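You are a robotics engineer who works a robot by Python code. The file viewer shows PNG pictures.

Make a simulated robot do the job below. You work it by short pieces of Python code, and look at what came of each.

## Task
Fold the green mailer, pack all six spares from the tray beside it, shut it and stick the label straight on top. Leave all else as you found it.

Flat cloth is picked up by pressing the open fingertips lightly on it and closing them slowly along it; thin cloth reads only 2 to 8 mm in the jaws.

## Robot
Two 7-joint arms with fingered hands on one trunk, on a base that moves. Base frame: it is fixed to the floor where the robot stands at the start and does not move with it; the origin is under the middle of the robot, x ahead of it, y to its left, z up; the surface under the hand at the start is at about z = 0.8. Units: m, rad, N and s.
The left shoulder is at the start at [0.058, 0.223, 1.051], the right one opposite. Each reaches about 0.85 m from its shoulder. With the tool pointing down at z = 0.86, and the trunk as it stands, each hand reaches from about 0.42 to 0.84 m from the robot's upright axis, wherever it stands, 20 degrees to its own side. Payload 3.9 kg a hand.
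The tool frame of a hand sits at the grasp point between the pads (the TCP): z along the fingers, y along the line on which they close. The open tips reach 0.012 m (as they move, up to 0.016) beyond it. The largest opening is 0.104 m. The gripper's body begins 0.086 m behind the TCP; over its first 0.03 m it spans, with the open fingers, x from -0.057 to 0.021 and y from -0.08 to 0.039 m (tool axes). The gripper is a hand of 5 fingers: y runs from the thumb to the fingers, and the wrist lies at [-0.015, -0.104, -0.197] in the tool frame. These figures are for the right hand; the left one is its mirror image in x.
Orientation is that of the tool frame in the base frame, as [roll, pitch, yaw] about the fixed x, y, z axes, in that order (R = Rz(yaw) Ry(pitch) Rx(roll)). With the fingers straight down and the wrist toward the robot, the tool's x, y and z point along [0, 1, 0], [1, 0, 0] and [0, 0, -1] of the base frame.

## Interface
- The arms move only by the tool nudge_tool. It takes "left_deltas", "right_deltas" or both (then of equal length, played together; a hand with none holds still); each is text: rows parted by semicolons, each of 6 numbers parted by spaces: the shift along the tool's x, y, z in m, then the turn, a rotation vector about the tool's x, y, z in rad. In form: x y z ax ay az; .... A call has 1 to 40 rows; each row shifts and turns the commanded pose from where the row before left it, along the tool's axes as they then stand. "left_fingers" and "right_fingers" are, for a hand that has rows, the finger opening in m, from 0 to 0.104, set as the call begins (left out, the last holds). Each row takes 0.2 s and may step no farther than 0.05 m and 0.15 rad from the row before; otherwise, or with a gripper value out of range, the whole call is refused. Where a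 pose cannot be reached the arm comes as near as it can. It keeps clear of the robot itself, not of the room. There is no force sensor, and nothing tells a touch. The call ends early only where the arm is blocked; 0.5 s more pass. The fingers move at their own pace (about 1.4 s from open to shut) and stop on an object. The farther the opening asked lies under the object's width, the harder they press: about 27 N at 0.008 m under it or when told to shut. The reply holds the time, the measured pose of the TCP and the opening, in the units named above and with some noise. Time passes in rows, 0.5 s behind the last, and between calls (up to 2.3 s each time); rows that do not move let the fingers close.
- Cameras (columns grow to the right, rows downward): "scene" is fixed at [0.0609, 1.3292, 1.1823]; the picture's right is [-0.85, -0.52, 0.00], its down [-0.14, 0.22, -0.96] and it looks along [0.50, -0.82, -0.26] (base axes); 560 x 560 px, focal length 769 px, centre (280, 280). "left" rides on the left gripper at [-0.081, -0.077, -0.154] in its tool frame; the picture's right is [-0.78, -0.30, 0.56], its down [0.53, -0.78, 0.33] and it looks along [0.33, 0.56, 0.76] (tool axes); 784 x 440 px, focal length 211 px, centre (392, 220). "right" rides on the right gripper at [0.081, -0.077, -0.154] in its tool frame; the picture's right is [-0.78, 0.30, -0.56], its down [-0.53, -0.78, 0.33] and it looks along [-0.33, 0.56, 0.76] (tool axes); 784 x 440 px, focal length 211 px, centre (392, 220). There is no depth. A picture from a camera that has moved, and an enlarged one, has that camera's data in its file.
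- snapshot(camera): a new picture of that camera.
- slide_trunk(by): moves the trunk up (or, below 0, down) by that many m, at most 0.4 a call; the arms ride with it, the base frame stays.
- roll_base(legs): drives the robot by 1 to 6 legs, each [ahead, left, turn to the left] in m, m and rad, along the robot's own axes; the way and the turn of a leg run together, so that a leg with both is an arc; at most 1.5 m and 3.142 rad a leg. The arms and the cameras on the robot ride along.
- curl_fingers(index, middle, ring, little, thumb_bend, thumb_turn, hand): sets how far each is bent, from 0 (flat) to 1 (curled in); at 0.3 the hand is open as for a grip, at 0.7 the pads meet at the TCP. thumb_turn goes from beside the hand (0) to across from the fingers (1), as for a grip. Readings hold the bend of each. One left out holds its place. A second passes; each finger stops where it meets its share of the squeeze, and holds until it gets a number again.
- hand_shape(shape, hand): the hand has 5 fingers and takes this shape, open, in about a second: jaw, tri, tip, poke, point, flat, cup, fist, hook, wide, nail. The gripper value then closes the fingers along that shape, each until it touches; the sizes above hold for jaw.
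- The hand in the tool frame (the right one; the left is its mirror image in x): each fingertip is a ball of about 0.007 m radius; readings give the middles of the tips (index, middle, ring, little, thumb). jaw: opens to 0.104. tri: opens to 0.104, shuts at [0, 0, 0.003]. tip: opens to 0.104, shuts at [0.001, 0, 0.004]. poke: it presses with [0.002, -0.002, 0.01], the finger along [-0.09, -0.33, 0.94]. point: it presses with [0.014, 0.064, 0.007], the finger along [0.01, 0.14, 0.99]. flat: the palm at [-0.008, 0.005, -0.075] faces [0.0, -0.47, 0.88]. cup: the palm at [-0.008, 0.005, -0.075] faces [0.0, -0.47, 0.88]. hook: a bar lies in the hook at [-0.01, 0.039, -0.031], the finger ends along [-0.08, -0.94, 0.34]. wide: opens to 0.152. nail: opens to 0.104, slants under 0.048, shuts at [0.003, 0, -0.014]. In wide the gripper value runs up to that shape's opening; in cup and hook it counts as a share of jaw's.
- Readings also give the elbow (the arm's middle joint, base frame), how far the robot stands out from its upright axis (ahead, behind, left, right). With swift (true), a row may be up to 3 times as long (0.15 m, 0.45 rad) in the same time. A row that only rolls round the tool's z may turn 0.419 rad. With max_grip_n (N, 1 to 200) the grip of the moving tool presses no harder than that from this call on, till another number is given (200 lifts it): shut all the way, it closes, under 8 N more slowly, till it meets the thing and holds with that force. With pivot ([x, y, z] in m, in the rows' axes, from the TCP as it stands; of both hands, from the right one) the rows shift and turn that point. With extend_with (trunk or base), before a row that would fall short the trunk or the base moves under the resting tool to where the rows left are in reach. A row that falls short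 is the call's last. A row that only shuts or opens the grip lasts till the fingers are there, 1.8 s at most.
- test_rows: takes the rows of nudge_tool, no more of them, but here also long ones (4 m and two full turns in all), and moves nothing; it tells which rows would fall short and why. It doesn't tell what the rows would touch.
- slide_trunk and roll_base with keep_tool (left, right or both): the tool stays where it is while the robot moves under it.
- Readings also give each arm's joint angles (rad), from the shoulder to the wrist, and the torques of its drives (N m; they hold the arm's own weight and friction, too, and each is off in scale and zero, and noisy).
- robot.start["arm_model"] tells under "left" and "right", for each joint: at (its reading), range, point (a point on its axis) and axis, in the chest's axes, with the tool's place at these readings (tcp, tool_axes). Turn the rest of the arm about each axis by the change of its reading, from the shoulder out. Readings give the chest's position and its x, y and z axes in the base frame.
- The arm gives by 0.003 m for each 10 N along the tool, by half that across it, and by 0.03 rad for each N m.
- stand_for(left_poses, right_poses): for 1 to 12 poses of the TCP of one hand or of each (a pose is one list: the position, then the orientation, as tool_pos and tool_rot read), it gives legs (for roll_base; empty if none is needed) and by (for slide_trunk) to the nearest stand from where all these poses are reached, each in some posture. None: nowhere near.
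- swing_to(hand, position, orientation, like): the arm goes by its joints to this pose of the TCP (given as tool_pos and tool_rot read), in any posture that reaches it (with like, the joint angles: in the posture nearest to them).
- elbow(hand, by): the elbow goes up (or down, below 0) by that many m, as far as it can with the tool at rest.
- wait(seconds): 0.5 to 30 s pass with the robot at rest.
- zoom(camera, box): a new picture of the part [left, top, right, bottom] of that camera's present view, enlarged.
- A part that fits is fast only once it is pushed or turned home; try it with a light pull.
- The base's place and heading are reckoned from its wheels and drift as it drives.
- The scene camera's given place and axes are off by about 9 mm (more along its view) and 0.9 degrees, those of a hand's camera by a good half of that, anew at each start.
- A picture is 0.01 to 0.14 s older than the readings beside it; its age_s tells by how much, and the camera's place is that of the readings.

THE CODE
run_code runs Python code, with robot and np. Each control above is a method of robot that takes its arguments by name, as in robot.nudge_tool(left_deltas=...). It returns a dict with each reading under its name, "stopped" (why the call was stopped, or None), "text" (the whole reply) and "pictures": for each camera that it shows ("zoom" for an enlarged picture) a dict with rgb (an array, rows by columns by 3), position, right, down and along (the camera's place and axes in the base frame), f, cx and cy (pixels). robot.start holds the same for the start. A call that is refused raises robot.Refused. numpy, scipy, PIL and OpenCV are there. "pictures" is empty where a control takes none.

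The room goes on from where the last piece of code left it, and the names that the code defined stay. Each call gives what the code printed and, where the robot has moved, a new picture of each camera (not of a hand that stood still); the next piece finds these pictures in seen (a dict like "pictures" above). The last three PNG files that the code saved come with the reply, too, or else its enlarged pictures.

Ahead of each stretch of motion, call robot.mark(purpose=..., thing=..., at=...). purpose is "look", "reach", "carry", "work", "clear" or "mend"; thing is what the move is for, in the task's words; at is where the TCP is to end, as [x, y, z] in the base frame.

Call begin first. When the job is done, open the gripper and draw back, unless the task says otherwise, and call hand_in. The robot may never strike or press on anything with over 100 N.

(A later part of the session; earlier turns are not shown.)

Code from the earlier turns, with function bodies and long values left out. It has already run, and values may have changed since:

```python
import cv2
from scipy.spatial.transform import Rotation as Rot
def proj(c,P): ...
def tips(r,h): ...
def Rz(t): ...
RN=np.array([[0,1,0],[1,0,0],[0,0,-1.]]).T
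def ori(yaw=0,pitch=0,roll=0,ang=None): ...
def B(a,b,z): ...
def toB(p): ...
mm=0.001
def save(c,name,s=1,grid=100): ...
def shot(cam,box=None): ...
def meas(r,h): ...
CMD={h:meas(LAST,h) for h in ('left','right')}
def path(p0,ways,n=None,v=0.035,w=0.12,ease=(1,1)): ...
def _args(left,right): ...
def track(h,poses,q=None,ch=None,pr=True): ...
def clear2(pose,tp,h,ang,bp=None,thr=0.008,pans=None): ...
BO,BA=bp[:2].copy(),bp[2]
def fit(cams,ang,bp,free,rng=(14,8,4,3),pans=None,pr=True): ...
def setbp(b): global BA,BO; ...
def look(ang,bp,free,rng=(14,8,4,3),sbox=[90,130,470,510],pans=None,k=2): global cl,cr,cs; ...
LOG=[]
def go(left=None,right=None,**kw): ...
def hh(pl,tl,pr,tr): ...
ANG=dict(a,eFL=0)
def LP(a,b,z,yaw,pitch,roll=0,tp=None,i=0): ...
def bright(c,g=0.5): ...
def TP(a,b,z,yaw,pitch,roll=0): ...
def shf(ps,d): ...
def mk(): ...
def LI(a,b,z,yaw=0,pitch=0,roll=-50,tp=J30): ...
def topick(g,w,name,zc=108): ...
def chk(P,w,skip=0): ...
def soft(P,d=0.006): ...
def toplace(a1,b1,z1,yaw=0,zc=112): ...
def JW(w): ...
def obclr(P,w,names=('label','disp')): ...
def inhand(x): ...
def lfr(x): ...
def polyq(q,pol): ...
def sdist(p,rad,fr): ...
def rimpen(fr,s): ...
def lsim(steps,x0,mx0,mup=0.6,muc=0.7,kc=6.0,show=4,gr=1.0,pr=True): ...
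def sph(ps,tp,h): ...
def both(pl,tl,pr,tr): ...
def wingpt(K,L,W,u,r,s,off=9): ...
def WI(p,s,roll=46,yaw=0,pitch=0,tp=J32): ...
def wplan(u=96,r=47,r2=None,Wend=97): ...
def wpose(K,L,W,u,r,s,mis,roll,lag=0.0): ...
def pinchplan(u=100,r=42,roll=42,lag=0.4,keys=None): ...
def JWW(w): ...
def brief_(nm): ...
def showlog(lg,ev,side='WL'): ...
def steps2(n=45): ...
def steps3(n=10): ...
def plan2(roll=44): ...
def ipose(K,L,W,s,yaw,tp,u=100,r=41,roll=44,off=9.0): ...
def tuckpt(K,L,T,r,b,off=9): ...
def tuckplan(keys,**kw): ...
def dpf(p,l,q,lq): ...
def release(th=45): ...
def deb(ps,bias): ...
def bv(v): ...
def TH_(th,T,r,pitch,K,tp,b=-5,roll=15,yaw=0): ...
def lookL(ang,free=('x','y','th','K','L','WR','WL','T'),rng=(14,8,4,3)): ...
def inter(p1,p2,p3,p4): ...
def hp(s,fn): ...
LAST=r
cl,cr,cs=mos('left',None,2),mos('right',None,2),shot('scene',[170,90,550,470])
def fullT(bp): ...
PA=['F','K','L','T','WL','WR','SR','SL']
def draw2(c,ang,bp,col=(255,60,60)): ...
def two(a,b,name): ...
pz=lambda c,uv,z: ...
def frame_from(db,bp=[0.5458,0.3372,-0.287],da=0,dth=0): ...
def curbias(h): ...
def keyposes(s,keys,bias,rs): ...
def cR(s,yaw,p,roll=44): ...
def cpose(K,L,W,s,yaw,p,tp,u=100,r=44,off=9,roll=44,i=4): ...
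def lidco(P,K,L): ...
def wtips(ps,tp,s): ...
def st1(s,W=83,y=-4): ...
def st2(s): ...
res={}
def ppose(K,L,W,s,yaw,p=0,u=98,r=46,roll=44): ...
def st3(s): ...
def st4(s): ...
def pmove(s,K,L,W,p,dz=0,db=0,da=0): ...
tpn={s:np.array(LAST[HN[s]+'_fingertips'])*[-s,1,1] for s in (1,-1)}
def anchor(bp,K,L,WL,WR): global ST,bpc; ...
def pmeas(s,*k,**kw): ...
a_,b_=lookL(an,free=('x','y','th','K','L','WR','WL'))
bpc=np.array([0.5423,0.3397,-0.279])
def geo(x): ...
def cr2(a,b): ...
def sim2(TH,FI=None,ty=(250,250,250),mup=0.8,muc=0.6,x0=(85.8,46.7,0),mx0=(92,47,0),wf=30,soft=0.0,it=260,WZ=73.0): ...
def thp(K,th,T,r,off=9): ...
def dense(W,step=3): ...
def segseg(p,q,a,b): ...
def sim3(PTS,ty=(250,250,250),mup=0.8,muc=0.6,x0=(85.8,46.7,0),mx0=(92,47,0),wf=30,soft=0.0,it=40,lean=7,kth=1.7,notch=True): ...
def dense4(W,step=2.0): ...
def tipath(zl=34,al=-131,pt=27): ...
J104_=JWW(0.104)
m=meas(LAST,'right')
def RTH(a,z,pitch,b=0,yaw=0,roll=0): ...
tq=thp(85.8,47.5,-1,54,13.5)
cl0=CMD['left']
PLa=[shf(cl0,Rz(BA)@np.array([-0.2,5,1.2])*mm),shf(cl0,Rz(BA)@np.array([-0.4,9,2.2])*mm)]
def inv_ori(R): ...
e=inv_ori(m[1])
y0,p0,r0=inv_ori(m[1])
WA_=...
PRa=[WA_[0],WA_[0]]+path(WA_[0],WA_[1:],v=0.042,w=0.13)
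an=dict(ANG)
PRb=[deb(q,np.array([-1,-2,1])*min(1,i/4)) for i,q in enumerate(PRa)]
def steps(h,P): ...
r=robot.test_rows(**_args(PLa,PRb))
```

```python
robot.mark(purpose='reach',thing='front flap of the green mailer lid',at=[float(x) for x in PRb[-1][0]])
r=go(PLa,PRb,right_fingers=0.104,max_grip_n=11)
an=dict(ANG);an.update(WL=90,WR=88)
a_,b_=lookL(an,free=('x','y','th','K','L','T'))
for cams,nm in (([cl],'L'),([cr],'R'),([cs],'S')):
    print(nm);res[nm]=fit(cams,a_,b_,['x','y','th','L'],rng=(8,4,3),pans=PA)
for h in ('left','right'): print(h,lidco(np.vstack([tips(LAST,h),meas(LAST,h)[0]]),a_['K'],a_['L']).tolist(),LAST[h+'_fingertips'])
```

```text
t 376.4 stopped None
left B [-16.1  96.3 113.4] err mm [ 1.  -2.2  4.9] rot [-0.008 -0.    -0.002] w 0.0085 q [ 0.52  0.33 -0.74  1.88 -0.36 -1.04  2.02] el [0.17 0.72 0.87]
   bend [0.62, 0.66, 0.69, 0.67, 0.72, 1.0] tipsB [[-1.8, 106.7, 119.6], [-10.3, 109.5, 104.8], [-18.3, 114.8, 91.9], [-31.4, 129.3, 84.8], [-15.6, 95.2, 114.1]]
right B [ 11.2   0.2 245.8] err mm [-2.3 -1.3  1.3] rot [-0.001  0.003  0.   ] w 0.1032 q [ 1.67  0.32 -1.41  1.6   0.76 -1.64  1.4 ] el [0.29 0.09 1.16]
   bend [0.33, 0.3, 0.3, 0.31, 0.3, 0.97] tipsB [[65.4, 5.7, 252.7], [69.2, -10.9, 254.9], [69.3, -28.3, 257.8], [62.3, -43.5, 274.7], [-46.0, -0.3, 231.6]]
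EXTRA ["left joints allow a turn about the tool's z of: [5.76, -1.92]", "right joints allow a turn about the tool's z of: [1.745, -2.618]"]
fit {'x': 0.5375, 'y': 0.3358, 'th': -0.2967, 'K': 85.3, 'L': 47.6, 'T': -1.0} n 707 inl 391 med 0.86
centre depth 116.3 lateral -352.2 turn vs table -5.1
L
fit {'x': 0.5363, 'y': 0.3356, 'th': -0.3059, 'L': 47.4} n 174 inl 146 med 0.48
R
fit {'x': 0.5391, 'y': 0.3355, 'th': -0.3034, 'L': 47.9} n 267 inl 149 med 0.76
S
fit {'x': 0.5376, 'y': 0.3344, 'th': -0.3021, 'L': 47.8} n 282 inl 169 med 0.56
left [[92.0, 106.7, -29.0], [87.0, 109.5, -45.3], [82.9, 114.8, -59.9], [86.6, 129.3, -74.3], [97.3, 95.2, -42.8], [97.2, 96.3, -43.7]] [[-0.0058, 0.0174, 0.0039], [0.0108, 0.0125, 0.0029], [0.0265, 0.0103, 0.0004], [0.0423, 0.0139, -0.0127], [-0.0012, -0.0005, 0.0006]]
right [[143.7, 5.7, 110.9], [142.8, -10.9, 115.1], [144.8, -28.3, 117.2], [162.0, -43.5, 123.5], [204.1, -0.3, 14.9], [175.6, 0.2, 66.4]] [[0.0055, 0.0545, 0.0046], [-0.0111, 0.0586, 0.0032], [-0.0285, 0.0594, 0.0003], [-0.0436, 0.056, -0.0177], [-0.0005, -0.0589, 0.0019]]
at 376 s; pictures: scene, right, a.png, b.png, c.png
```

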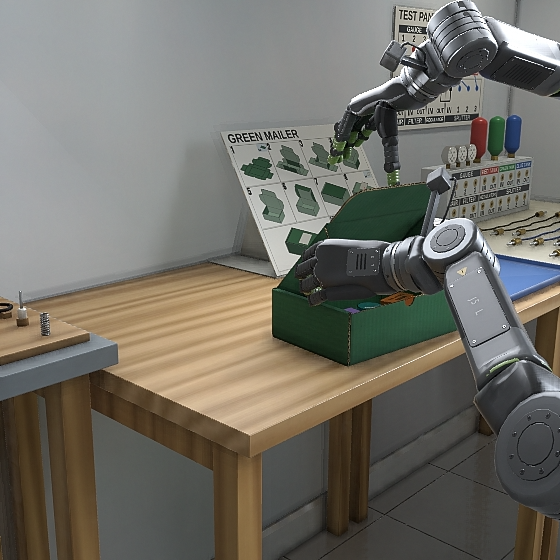

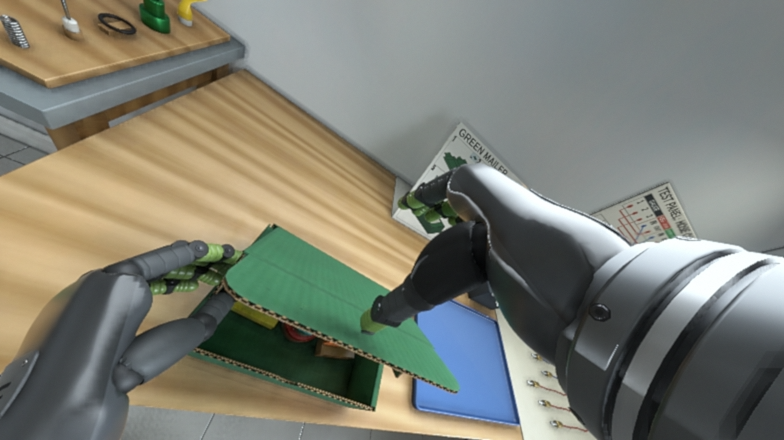

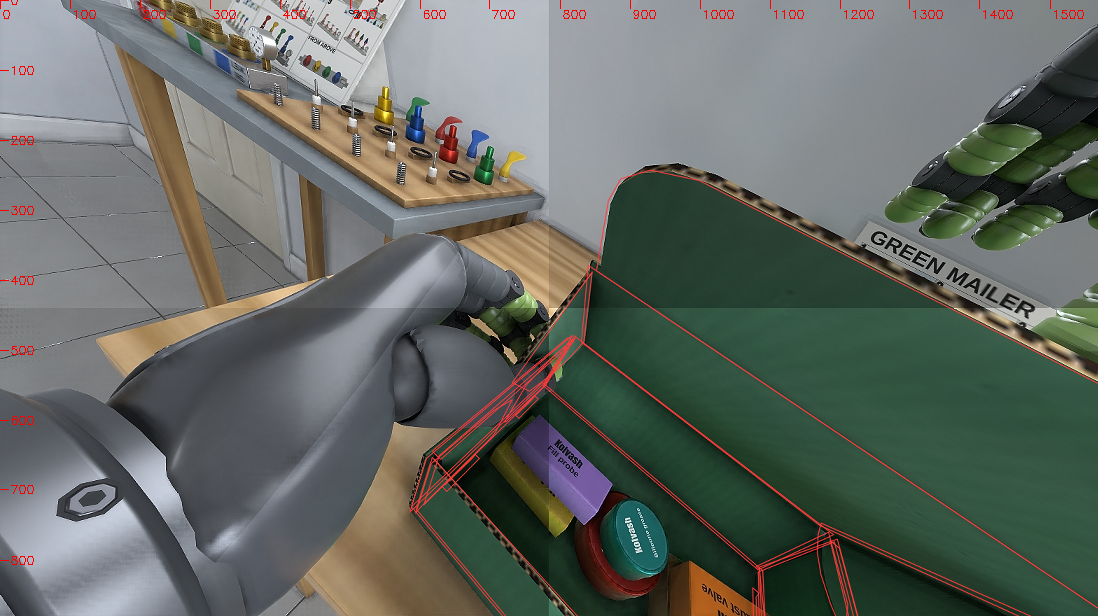

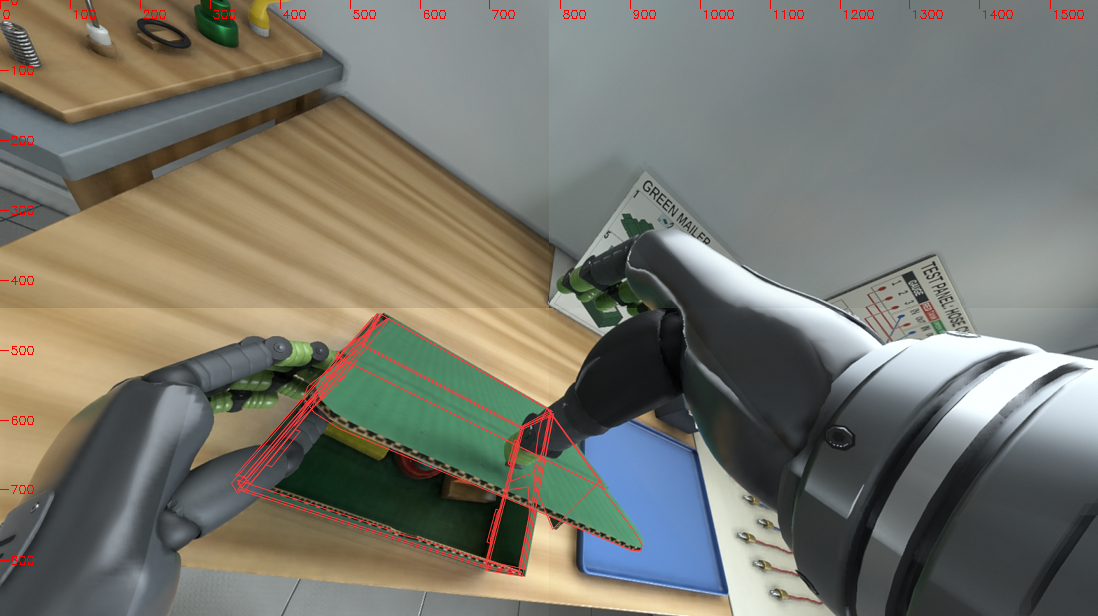

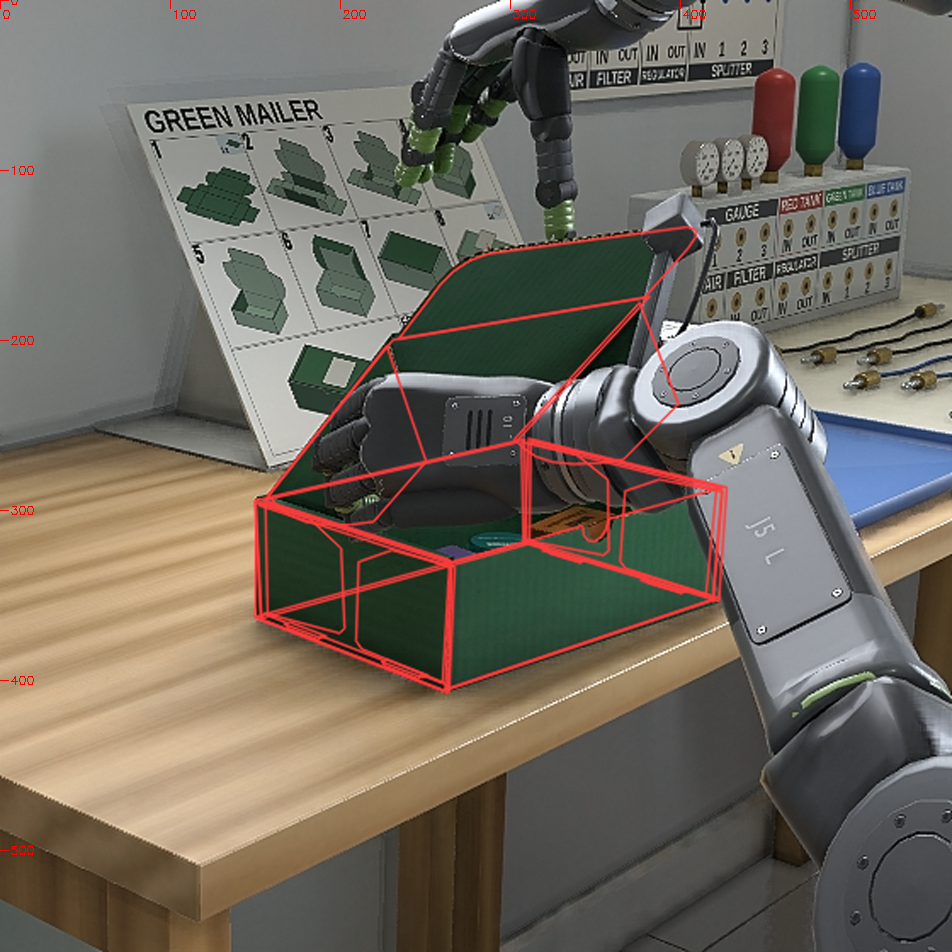

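```python
bpc=np.array([0.5376,0.3352,-0.302]);setbp(bpc);ANG.update(K=85.3,L=47.6,WL=90,WR=88,T=-1)
print(np.round(toB(tips(LAST,'right'))*1000,1).tolist(),lidco(tips(LAST,'right'),85.3,47.6)[4],inv_ori(meas(LAST,'left')[1]),np.round(toB(meas(LAST,'left')[0])*1000,1))
JL6=JWW(0.06)
def rimpose(z,a=45,b=118,yaw=4.6,pitch=-1.5,roll=-45): return LP(a,b,z,yaw,pitch,roll,tp=JL6,i=0)
print(np.round(toB(wtips(rimpose(81),JL6,1))*1000,1).tolist())
ml=meas(LAST,'left');e=inv_ori(ml[1]);c=toB(ml[0])*1000
WL_=[TP(c[0]-1,c[1]+2,c[2],*e),TP(-28,113,115,48,8,-58),TP(-30,131,113,30,4,-52),TP(-12,137,104,12,0,-47),rimpose(89,b=120)]
PLa=[WL_[0],WL_[0]]+path(WL_[0],WL_[1:],v=0.025,w=0.125)
tq=thp(85.3,47.1,-1,55,11.5);RB=24
PRa=path(CMD['right'],[deb(RTH(*tq,12,b=RB,roll=3),np.array([-2,-1.3,1.3]))],n=2)
an=dict(ANG);an.update(WL=88)
for i,q in enumerate(PLa):
    w=min(0.06,0.012+0.015*(i+1))
    print(i,np.round(toB(q[0])*1000),clear2(q,JWW(w),'left',an,bp=bpc,thr=0.010),hh(q,JWW(w),PRa[-1],J104_))
for k in ((*thp(88,30,1,55,10),14),(*thp(88,15,1,55,10),16),(-129,81,19),(-131,30,28),(-92,70,23),(-68,82,22),(-87,82,0)):
    print(np.round(k),hh(rimpose(76),JL6,RTH(*k,b=RB,roll=3),J104_))
r=robot.test_rows(**_args(PLa+[rimpose(72)],PRa));print(r['text'][:60]);track('left',PLa);print(steps('left',PLa))
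```

```text
[[68.4, 12.9, 252.7], [72.5, -3.6, 254.9], [73.1, -21.0, 257.8], [66.4, -36.4, 274.7], [-42.9, 4.4, 231.6]] [202.    4.4  17.2] [ 57.6403   9.8523 -62.119 ] [-15.2 101.6 113.4]
[[45.0, 118.0, 81.0], [44.2, 129.6, 68.4], [43.7, 144.0, 59.5], [41.3, 165.9, 60.6], [-29.1, 116.9, 79.8]]
0 [-16. 104. 113.] ['WL:index3- -0.7'] camera-thumb2 88
1 [-16. 104. 113.] ['WL:index3- 5.6'] camera-thumb2 88
2 [-21. 106. 114.] [] camera-wrist 92
3 [-27. 112. 115.] [] camera-camera 89
4 [-30. 119. 115.] [] camera-camera 82
5 [-31. 127. 114.] ['WL:thumb3+ 8.8'] camera-camera 79
6 [-30. 131. 113.] ['WL:thumb3- 9.9'] camera-camera 76
7 [-26. 132. 111.] ['WL:thumb3- 9.8'] camera-camera 74
8 [-19. 135. 108.] [] camera-camera 75
9 [-11. 137. 103.] [] camera-camera 80
10 [  1. 129.  94.] ['WL:thumb3- 7.7'] camera-camera 85
11 [  8. 124.  88.] ['eKL:middle3- 7.9', 'WL:index3- 3.2', 'SL:middle3- 4.5', 'RL:middle3- 5.4', 'IL:thumb3+ 7.8'] camera-camera 88
[-94. 182.  14.] camera-camera 83
[-117.  134.   16.] camera-camera 81
[-129   81   19] thumb3-index3 82
[-131   30   28] thumb3-index3 72
[-92  70  23] camera-camera 77
[-68  82  22] camera-camera 53
[-87  82   0] camera-camera 22
every row is in reach
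left fingertips at the last pose, as n
left ik err 0.0000 margin 0.59 q [ 1.02  0.54 -0.9   1.3   1.41 -0.83  0.53] elbow [0.26 0.78 0.99] wrist [0.52 0.62 1.02]
(0.017, 0.117)
at 376 s; pictures: scene
```

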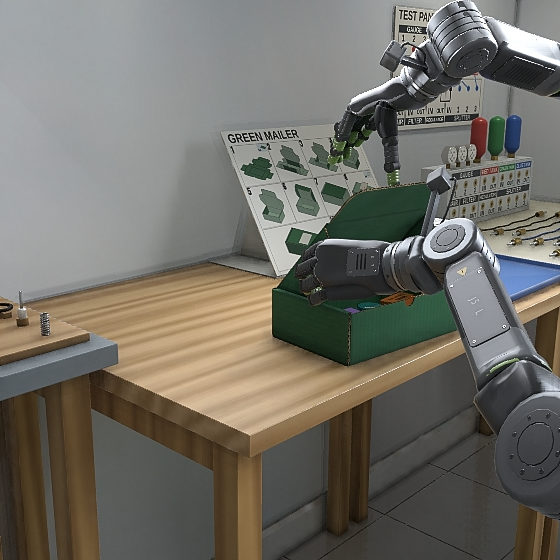

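```python
RB=1
def rimpose(z,a=45,b=118,yaw=3.9,pitch=-1.0,roll=-45): return LP(a,b,z,yaw,pitch,roll,tp=JL6,i=0)
WL_[-1]=rimpose(90,b=120)
PLa=[WL_[0],WL_[0]]+path(WL_[0],WL_[1:],v=0.025,w=0.125)
PLb=[deb(q,np.array([1.3,-2,2.0])) for q in PLa]
PRa=[deb(RTH(*tq,12,b=RB),np.array([-2,-1.3,1.3]))]
print(steps('left',PLb),steps('right',PRa))
robot.mark(purpose='reach',thing='left rim of the green mailer, to hold it down',at=[float(x) for x in PLb[-1][0]])
r=go(PLb,PRa,left_fingers=0.06,max_grip_n=200)
an=dict(ANG);an.update(WL=88,WR=88)
a_,b_=lookL(an,free=('x','y','th','K','L','T'))
for cams,nm in (([cl],'L'),([cr],'R'),([cs],'S')):
    print(nm);res[nm]=fit(cams,a_,b_,['x','y','th','L'],rng=(8,4,3),pans=PA)
```

```text
(0.017, 0.117) (0.008, 0.023)
t 379.3 stopped None
left B [  7.8 124.2  88.6] err mm [ 0.8 -1.9  1.8] rot [-0.002  0.    -0.   ] w 0.0595 q [ 1.09  0.59 -1.05  1.31  1.51 -0.75  0.52] el [0.26 0.79 1.01]
   bend [0.47, 0.47, 0.47, 0.47, 0.48, 1.0] tipsB [[45.3, 120.0, 89.9], [45.5, 131.8, 77.2], [42.9, 146.9, 68.3], [44.9, 164.9, 66.5], [-30.0, 119.6, 86.5]]
right B [  9.3  -0.2 244.5] err mm [-2.5 -2.   1.8] rot [ 0.003  0.    -0.001] w 0.1032 q [ 1.67  0.33 -1.41  1.63  0.76 -1.66  1.42] el [0.29 0.09 1.16]
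   bend [0.33, 0.3, 0.3, 0.31, 0.33, 0.97] tipsB [[63.6, 5.3, 251.2], [67.3, -11.3, 253.4], [67.5, -28.7, 256.4], [60.5, -43.8, 273.3], [-48.1, 0.6, 230.9]]
EXTRA ["left joints allow a turn about the tool's z of: [1.047, -1.92]", "right joints allow a turn about the tool's z of: [1.745, -2.618]"]
fit {'x': 0.5378, 'y': 0.3352, 'th': -0.3033, 'K': 85.0, 'L': 47.1, 'T': 3.2} n 693 inl 357 med 0.91
centre depth 116.6 lateral -352.8 turn vs table -5.5
L
fit {'x': 0.5387, 'y': 0.3351, 'th': -0.2998, 'L': 47.3} n 261 inl 142 med 0.85
R
fit {'x': 0.538, 'y': 0.3369, 'th': -0.3026, 'L': 47.2} n 282 inl 149 med 0.79
S
fit {'x': 0.5391, 'y': 0.3273, 'th': -0.308, 'L': 47.1} n 181 inl 116 med 0.54
at 379 s; pictures: scene, right, left, a.png, b.png, c.png
```

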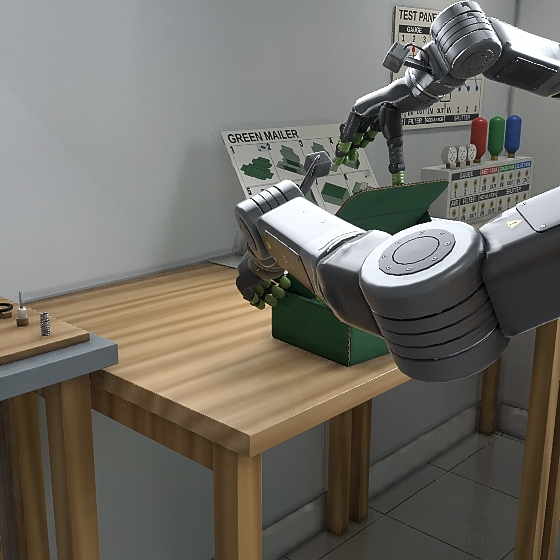

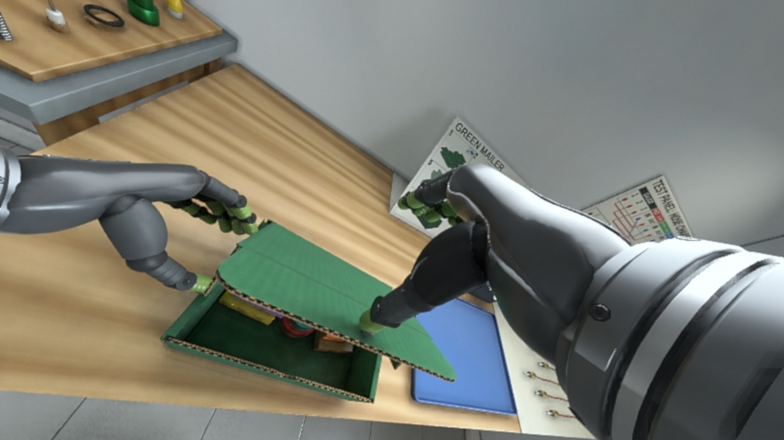

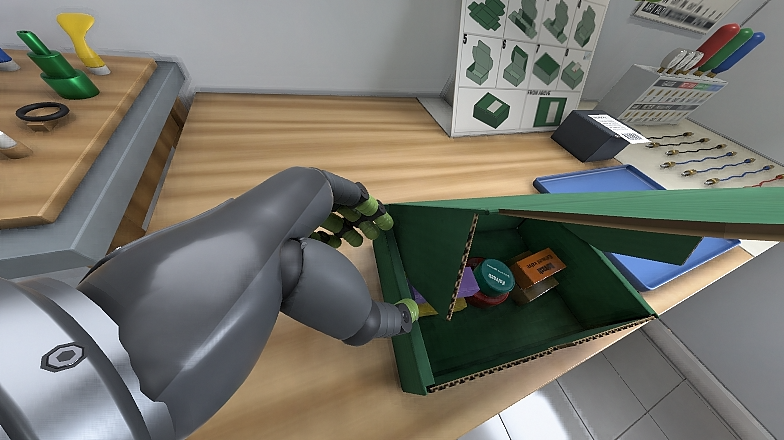

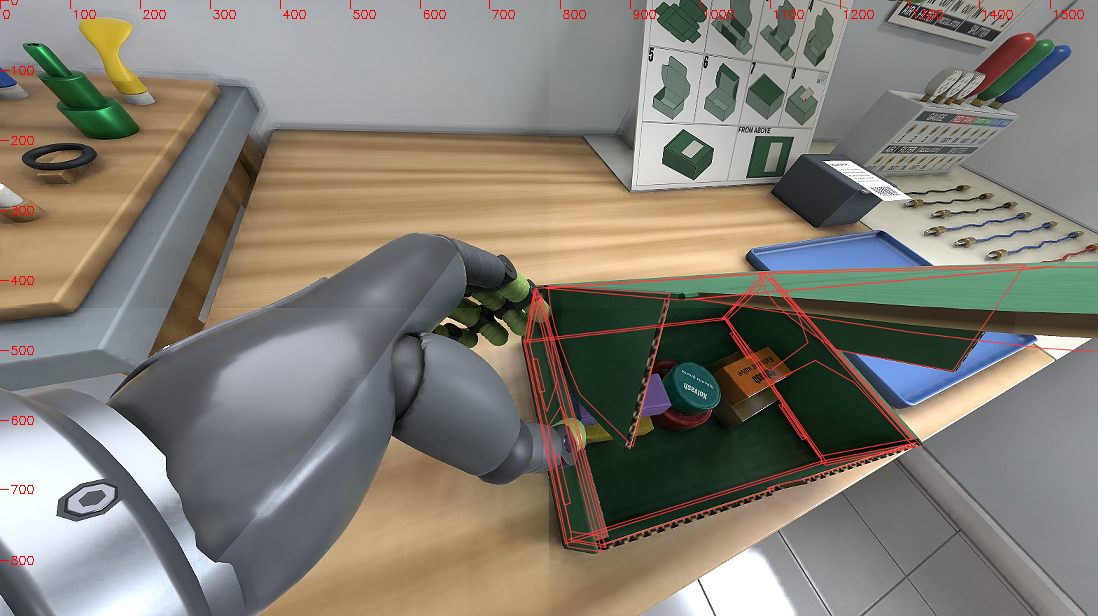

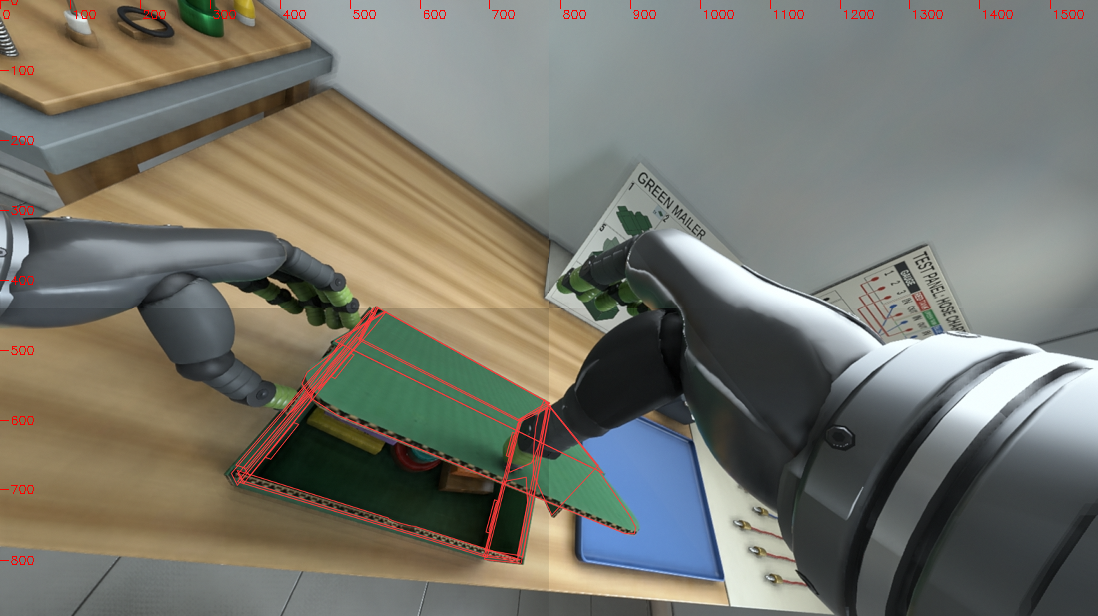

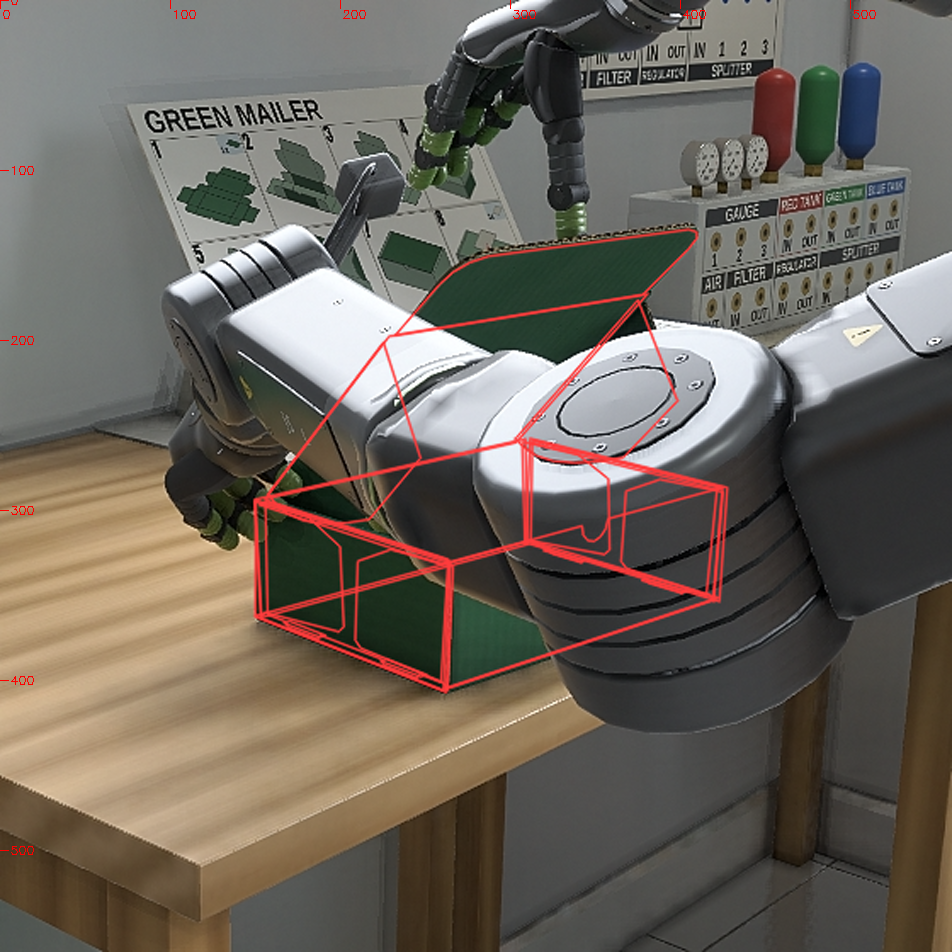

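```python
zA=shot('left',[340,290,470,400]);zB=shot('left',[335,190,445,270])
def ov(c,pts,col=(255,0,0)):
    d=dict(c);im=bright(c)['rgb'].copy()
    for p in pts:
        u=proj(c,p);cv2.circle(im,(int(u[0]*16-8),int(u[1]*16-8)),28,col,-1,cv2.LINE_AA,4)
    d['rgb']=im;return d
pts=[B(a*mm,b*mm,0.0742) for a in range(-75,80,10) for b in (111,120)]+list(tips(LAST,'left'))
save(ov(zA,pts),'a.png',1.3);save(ov(zB,pts),'b.png',1.3)
```

```text
at 379 s; pictures: a.png, b.png
```

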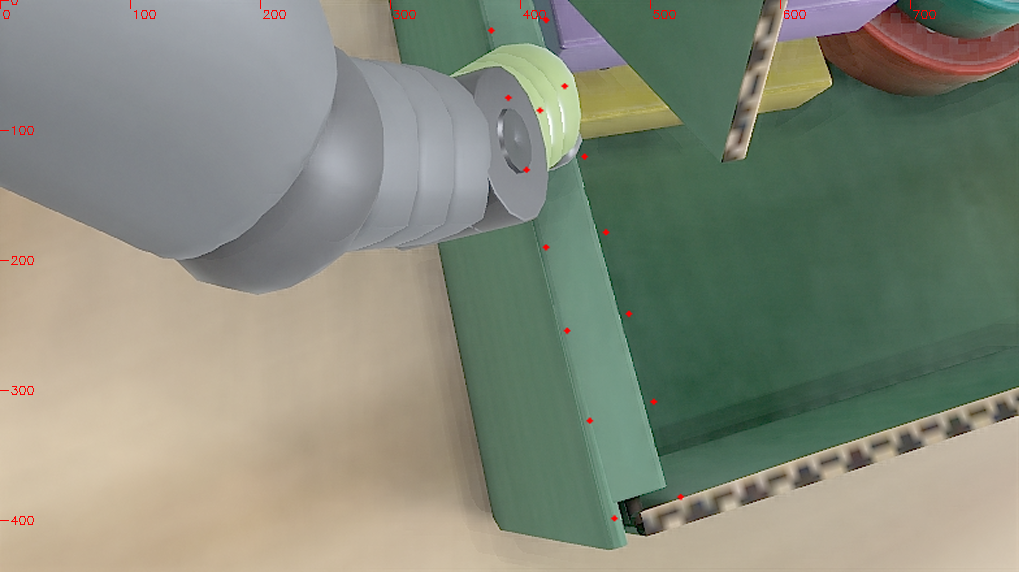

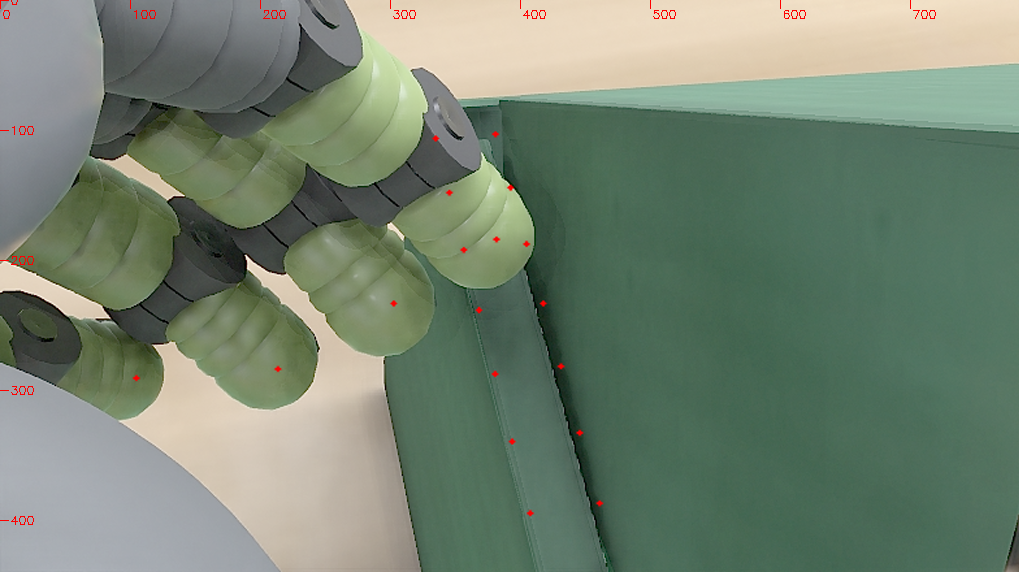

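```python
bl=np.array([0.8,-1.9,1.8]);br=np.array([-2.0,-2.0,1.5])
def rimpose(z,a=45,b=117.2,yaw=4.3,pitch=-2.3,roll=-45): return LP(a,b,z,yaw,pitch,roll,tp=JL6,i=0)
tpl=np.array(LAST['left_fingertips'])*[-1,1,1];print(np.round(toB(wtips(rimpose(81),tpl,1))*1000,1).tolist())
PLb=[deb(rimpose(z,b=b),bl) for z,b in ((85,117.8),(79,117.2),(74,117.2),(72,117.2))]
WR2=[RTH(*thp(86,36,3,55,10.5),13,b=RB),RTH(*thp(87.5,24,3,55,10),15,b=RB),RTH(*thp(88.5,12,3,55,9.5),17,b=RB),RTH(*thp(89,1.5,3,55,9),19,b=RB),RTH(-127,66,22,b=RB),RTH(-125,52,24,b=RB)]
print([np.round(toB(wtips(q,J104_,-1)[[4,1]])*1000)[:,[0,2]].tolist() for q in WR2])
WR2=[deb(q,br) for q in WR2]
PRb=[CMD['right']]+path(CMD['right'],WR2[:4],n=8,ease=(1,0))[:-1]+[deb(RTH(*thp(89,5,3,55,9),18.5,b=RB),br)]+path(WR2[3],WR2[4:],n=3,ease=(0,0))
PRb=[CMD['right']]+path(CMD['right'],WR2,n=13,ease=(1,1))
print([np.round(toB(wtips(q,J104_,-1)[4])*1000)[[0,2]].tolist() for q in PRb],steps('right',PRb))
robot.mark(purpose='work',thing='lid and front flap of the green mailer',at=[float(x) for x in PRb[-1][0]])
r=go(PLb,PRb)
an=dict(ANG);an.update(K=89,L=89.5,WL=88,WR=88,T=30)
a_,b_=lookL(an,free=('x','y','th','K','L','T'))
```

```text
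[[45.8, 117.0, 81.1], [45.6, 128.8, 68.4], [42.7, 143.8, 59.4], [44.6, 161.8, 57.6], [-29.6, 116.1, 79.4]]
[[[-80.0, 199.0], [35.0, 223.0]], [[-105.0, 162.0], [10.0, 190.0]], [[-121.0, 121.0], [-7.0, 153.0]], [[-127.0, 84.0], [-15.0, 120.0]], [[-127.0, 66.0], [-17.0, 108.0]], [[-125.0, 52.0], [-16.0, 98.0]]]
[[-46.0, 229.0], [-52.0, 224.0], [-63.0, 214.0], [-74.0, 201.0], [-85.0, 188.0], [-95.0, 174.0], [-104.0, 158.0], [-111.0, 142.0], [-117.0, 126.0], [-121.0, 108.0], [-124.0, 91.0], [-125.0, 72.0], [-124.0, 57.0], [-123.0, 51.0]] (0.017, 0.04)
t 382.6 stopped stopped in row 14 (right hand): the arm was blocked; the commanded pose is now the measured one
left B [ 11.5 124.7  80.1] err mm [ 4.1  1.7 10.3] rot [ 0.006 -0.002 -0.007] w 0.062 q [ 1.11  0.58 -1.08  1.27  1.53 -0.75  0.53] el [0.27 0.78 1.01]
   bend [0.46, 0.47, 0.47, 0.47, 0.46, 0.98] tipsB [[50.0, 120.9, 79.7], [48.8, 132.5, 67.5], [45.8, 147.5, 58.5], [45.4, 165.6, 56.8], [-28.9, 117.1, 82.2]]
right B [-63.1   3.8 112.6] err mm [ 6.4  1.3 36.5] rot [-0.095 -0.001  0.009] w 0.092 q [ 1.44  0.28 -1.74  1.93  0.22 -1.84  1.86] el [0.29 0.1  1.08]
   bend [0.36, 0.38, 0.38, 0.35, 0.34, 0.97] tipsB [[-17.5, 9.4, 132.2], [-19.3, -8.2, 131.2], [-20.5, -23.0, 133.7], [-26.0, -39.1, 153.5], [-112.9, 4.5, 82.4]]
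EXTRA ["left joints allow a turn about the tool's z of: [1.047, -1.745]", "right joints allow a turn about the tool's z of: [1.047, -1.745]", 'stopped in row 14 (right hand): the arm was blocked; the commanded pose is now the measured one']
fit {'x': 0.5339, 'y': 0.3347, 'th': -0.3263, 'K': 85.3, 'L': 96.4, 'T': 47.3} n 519 inl 271 med 0.89
centre depth 112.9 lateral -354.1 turn vs table -6.8
at 383 s; pictures: scene, right, left, a.png, b.png, c.png
```

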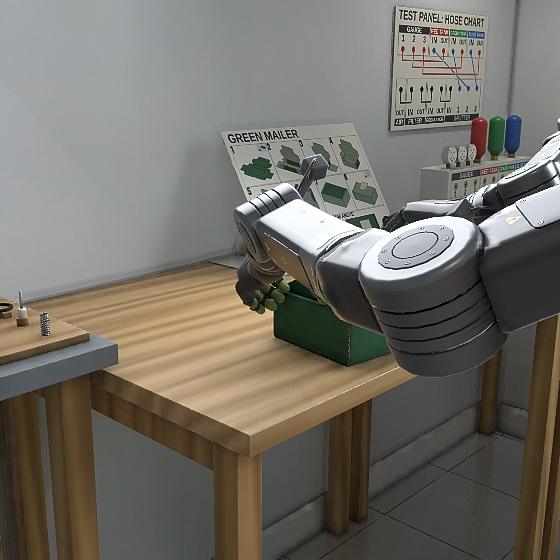

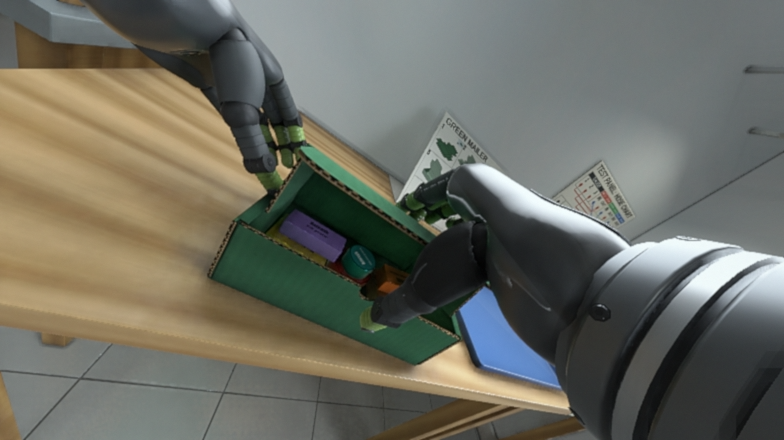

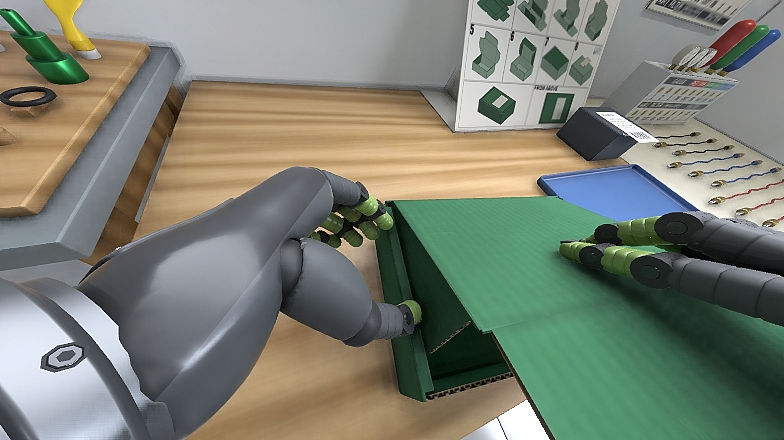

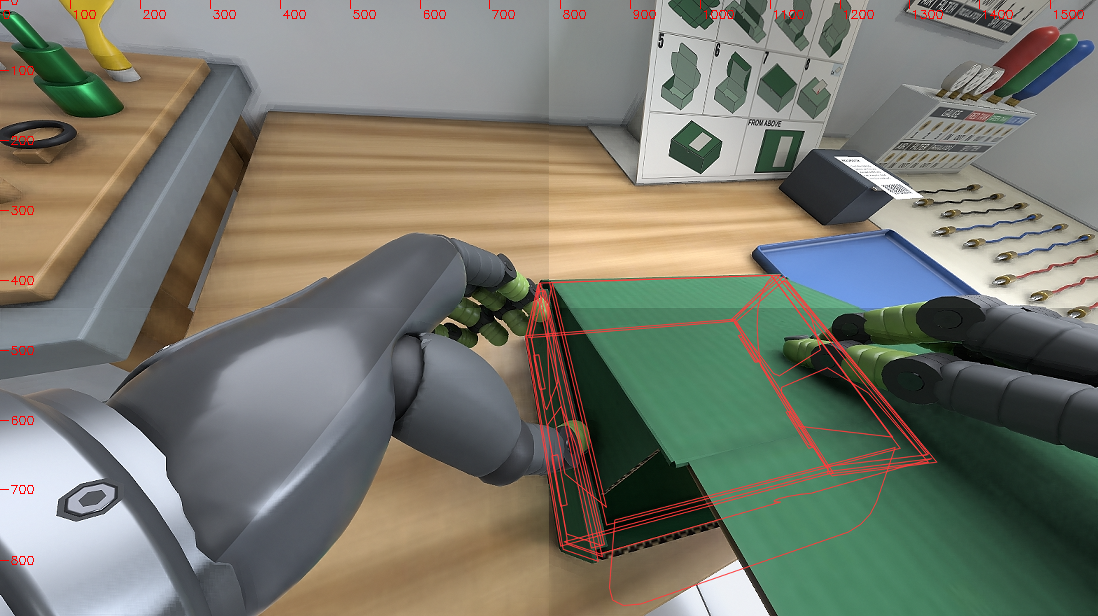

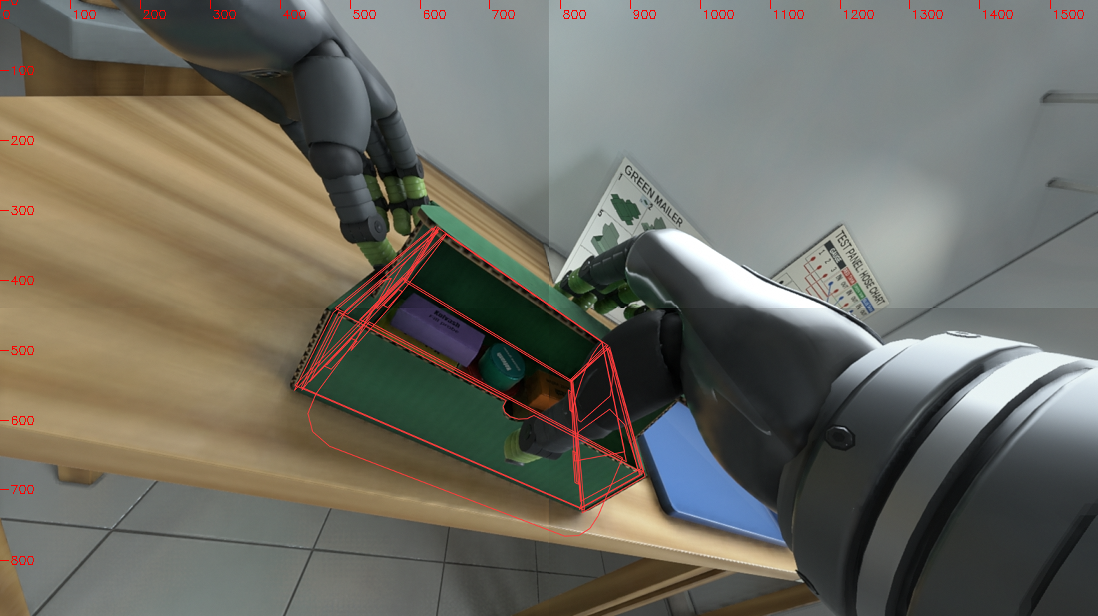

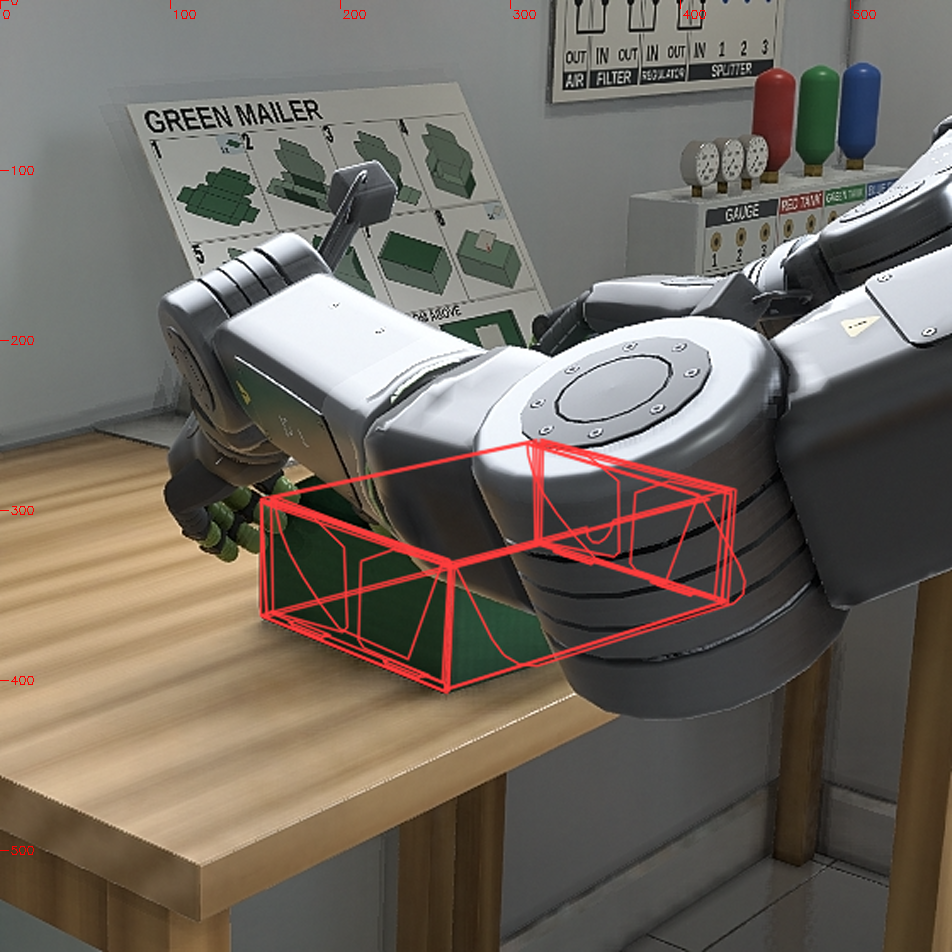

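```python
print(r['text'])
CMDold=dict(CMD);CMD['right']=meas(LAST,'right')
zA=shot('left',[350,230,560,420]);zB=shot('right',[190,120,400,290]);zC=shot('right',[340,200,520,380])
save(bright(zA),'a.png',1.3);save(bright(zB),'b.png',1.3);save(bright(zC),'c.png',1.3)
```

```text
time: 382.6
left_tool_pos: [0.5857, 0.4508, 0.8801]
left_tool_rot: [-3.072, 0.786, 1.394]
left_gripper_width: 0.062
left_shape: jaw
left_bend: [0.46, 0.47, 0.47, 0.47, 0.46, 0.98]
left_fingertips: [[-0.0057, 0.038, 0.0037], [0.0111, 0.0383, 0.0041], [0.0282, 0.0369, -0.0003], [0.0422, 0.038, -0.0119], [-0.0032, -0.0409, 0.0031]]
left_joint angles: [1.108, 0.576, -1.077, 1.274, 1.532, -0.752, 0.529]
left_joint torques: [14.41, 2.45, 3.8, 2.21, -0.45, 0.44, -0.24]
left_elbow: [0.2699, 0.7836, 1.0117]
right_tool_pos: [0.4785, 0.3576, 0.9126]
right_tool_rot: [2.628, -0.003, 1.26]
right_gripper_width: 0.092
right_shape: jaw
right_bend: [0.36, 0.38, 0.38, 0.35, 0.34, 0.97]
right_fingertips: [[0.0061, 0.0493, 0.0053], [-0.0116, 0.0474, 0.0053], [-0.0264, 0.0477, 0.0026], [-0.0425, 0.0528, -0.0173], [0.0002, -0.0582, 0.0018]]
right_joint angles: [1.442, 0.283, -1.742, 1.93, 0.22, -1.836, 1.855]
right_joint torques: [12.99, -0.91, 5.98, 1.28, 0.05, 0.56, -0.01]
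right_elbow: [0.2904, 0.1032, 1.0811]
left joints allow a turn about the tool's z of: [1.047, -1.745]
right joints allow a turn about the tool's z of: [1.047, -1.745]
trunk travel left (down, up): [-0.265, 0.127]
robot x, y, heading: [-0.0342, 0.419, -0.065]
stands out: [0.69, 0.387, 0.466, 0.354]
chest position: [-0.0444, 0.4196, 1.1481]
chest axes: [[0.996, -0.063, -0.0626], [0.0631, 0.998, -0.0005], [0.0625, -0.0034, 0.998]]
stopped in row 14 (right hand): the arm was blocked; the commanded pose is now the measured one
at 383 s; pictures: a.png, b.png, c.png
```

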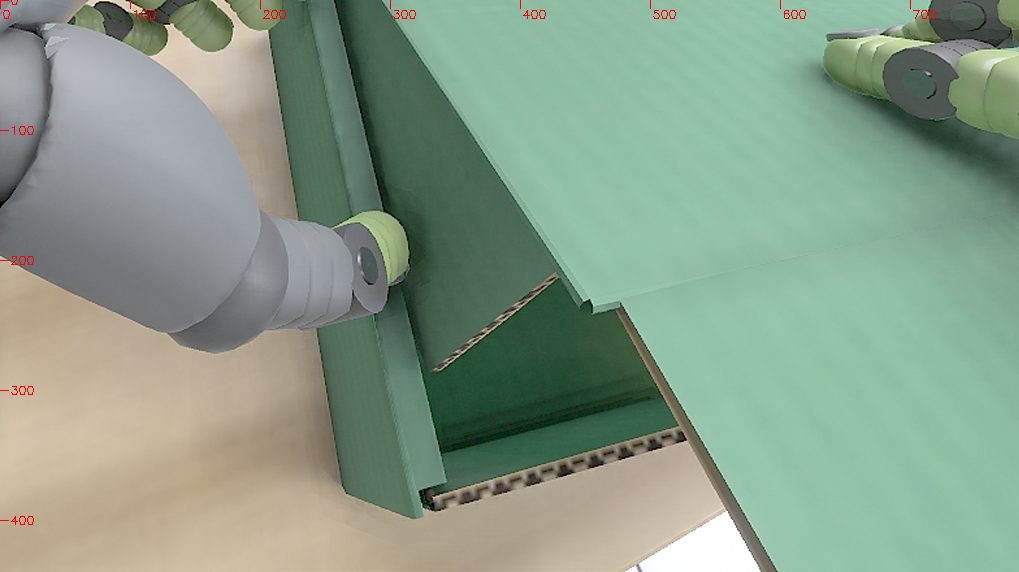

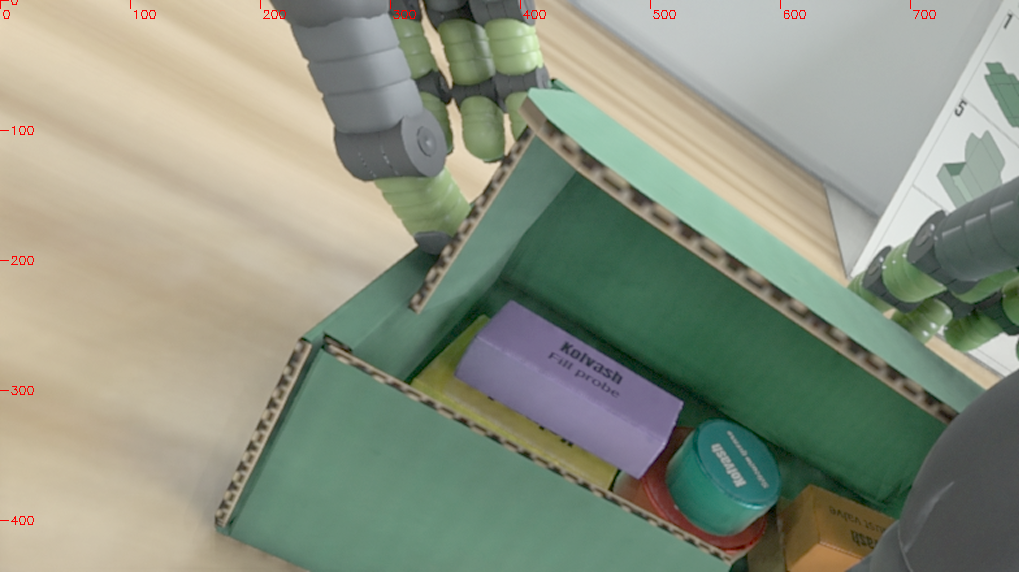

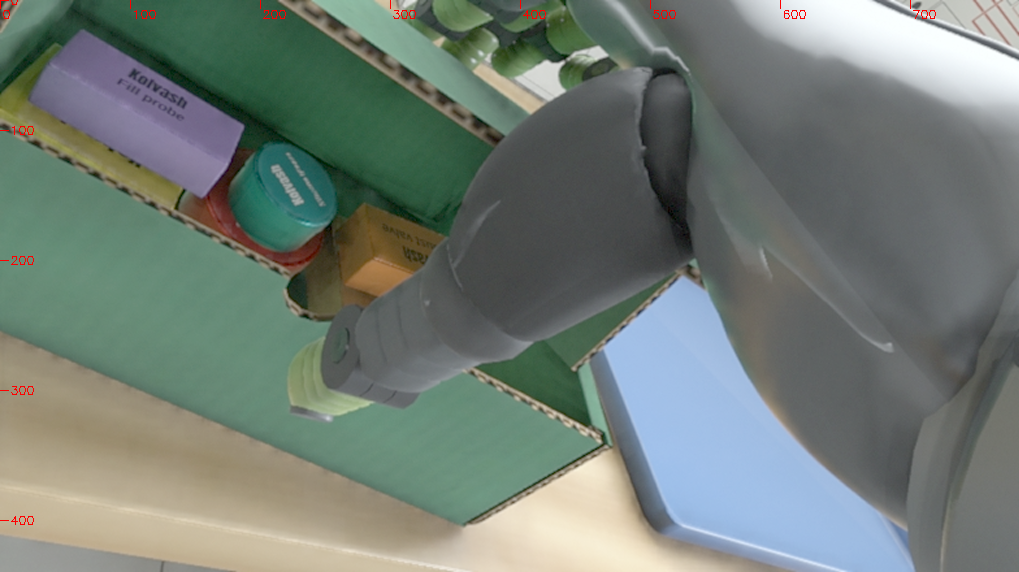

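```python
an=dict(ANG);an.update(K=88,L=65,WL=88,WR=88,T=10)
a_,b_=look(an,np.array([0.5339,0.3347,-0.3263]),['x','y','th','K','L','T','WL','WR'],rng=(20,12,8,4,3),pans=PA,sbox=[170,90,550,470])
for cams,nm in (([cl],'L'),([cr],'R')):
    print(nm);res[nm]=fit(cams,a_,b_,['x','y','th','K','L','T'],rng=(8,4,3),pans=PA)
zC=shot('right',[420,260,500,360]);zD=shot('right',[235,170,315,250]);two(zC,zD,'c.png')
```

```text
fit {'x': 0.5339, 'y': 0.3352, 'th': -0.3251, 'K': 85.6, 'L': 66.6, 'T': 11.6, 'WL': 91.6, 'WR': 90.1} n 601 inl 366 med 0.75
centre depth 112.9 lateral -353.6 turn vs table -6.8
L
fit {'x': 0.5334, 'y': 0.3343, 'th': -0.3238, 'K': 84.2, 'L': 69.0, 'T': 9.0} n 239 inl 135 med 0.83
R
fit {'x': 0.5341, 'y': 0.336, 'th': -0.3243, 'K': 86.3, 'L': 65.8, 'T': 11.7} n 273 inl 200 med 0.48
at 383 s; pictures: a.png, b.png, c.png
```

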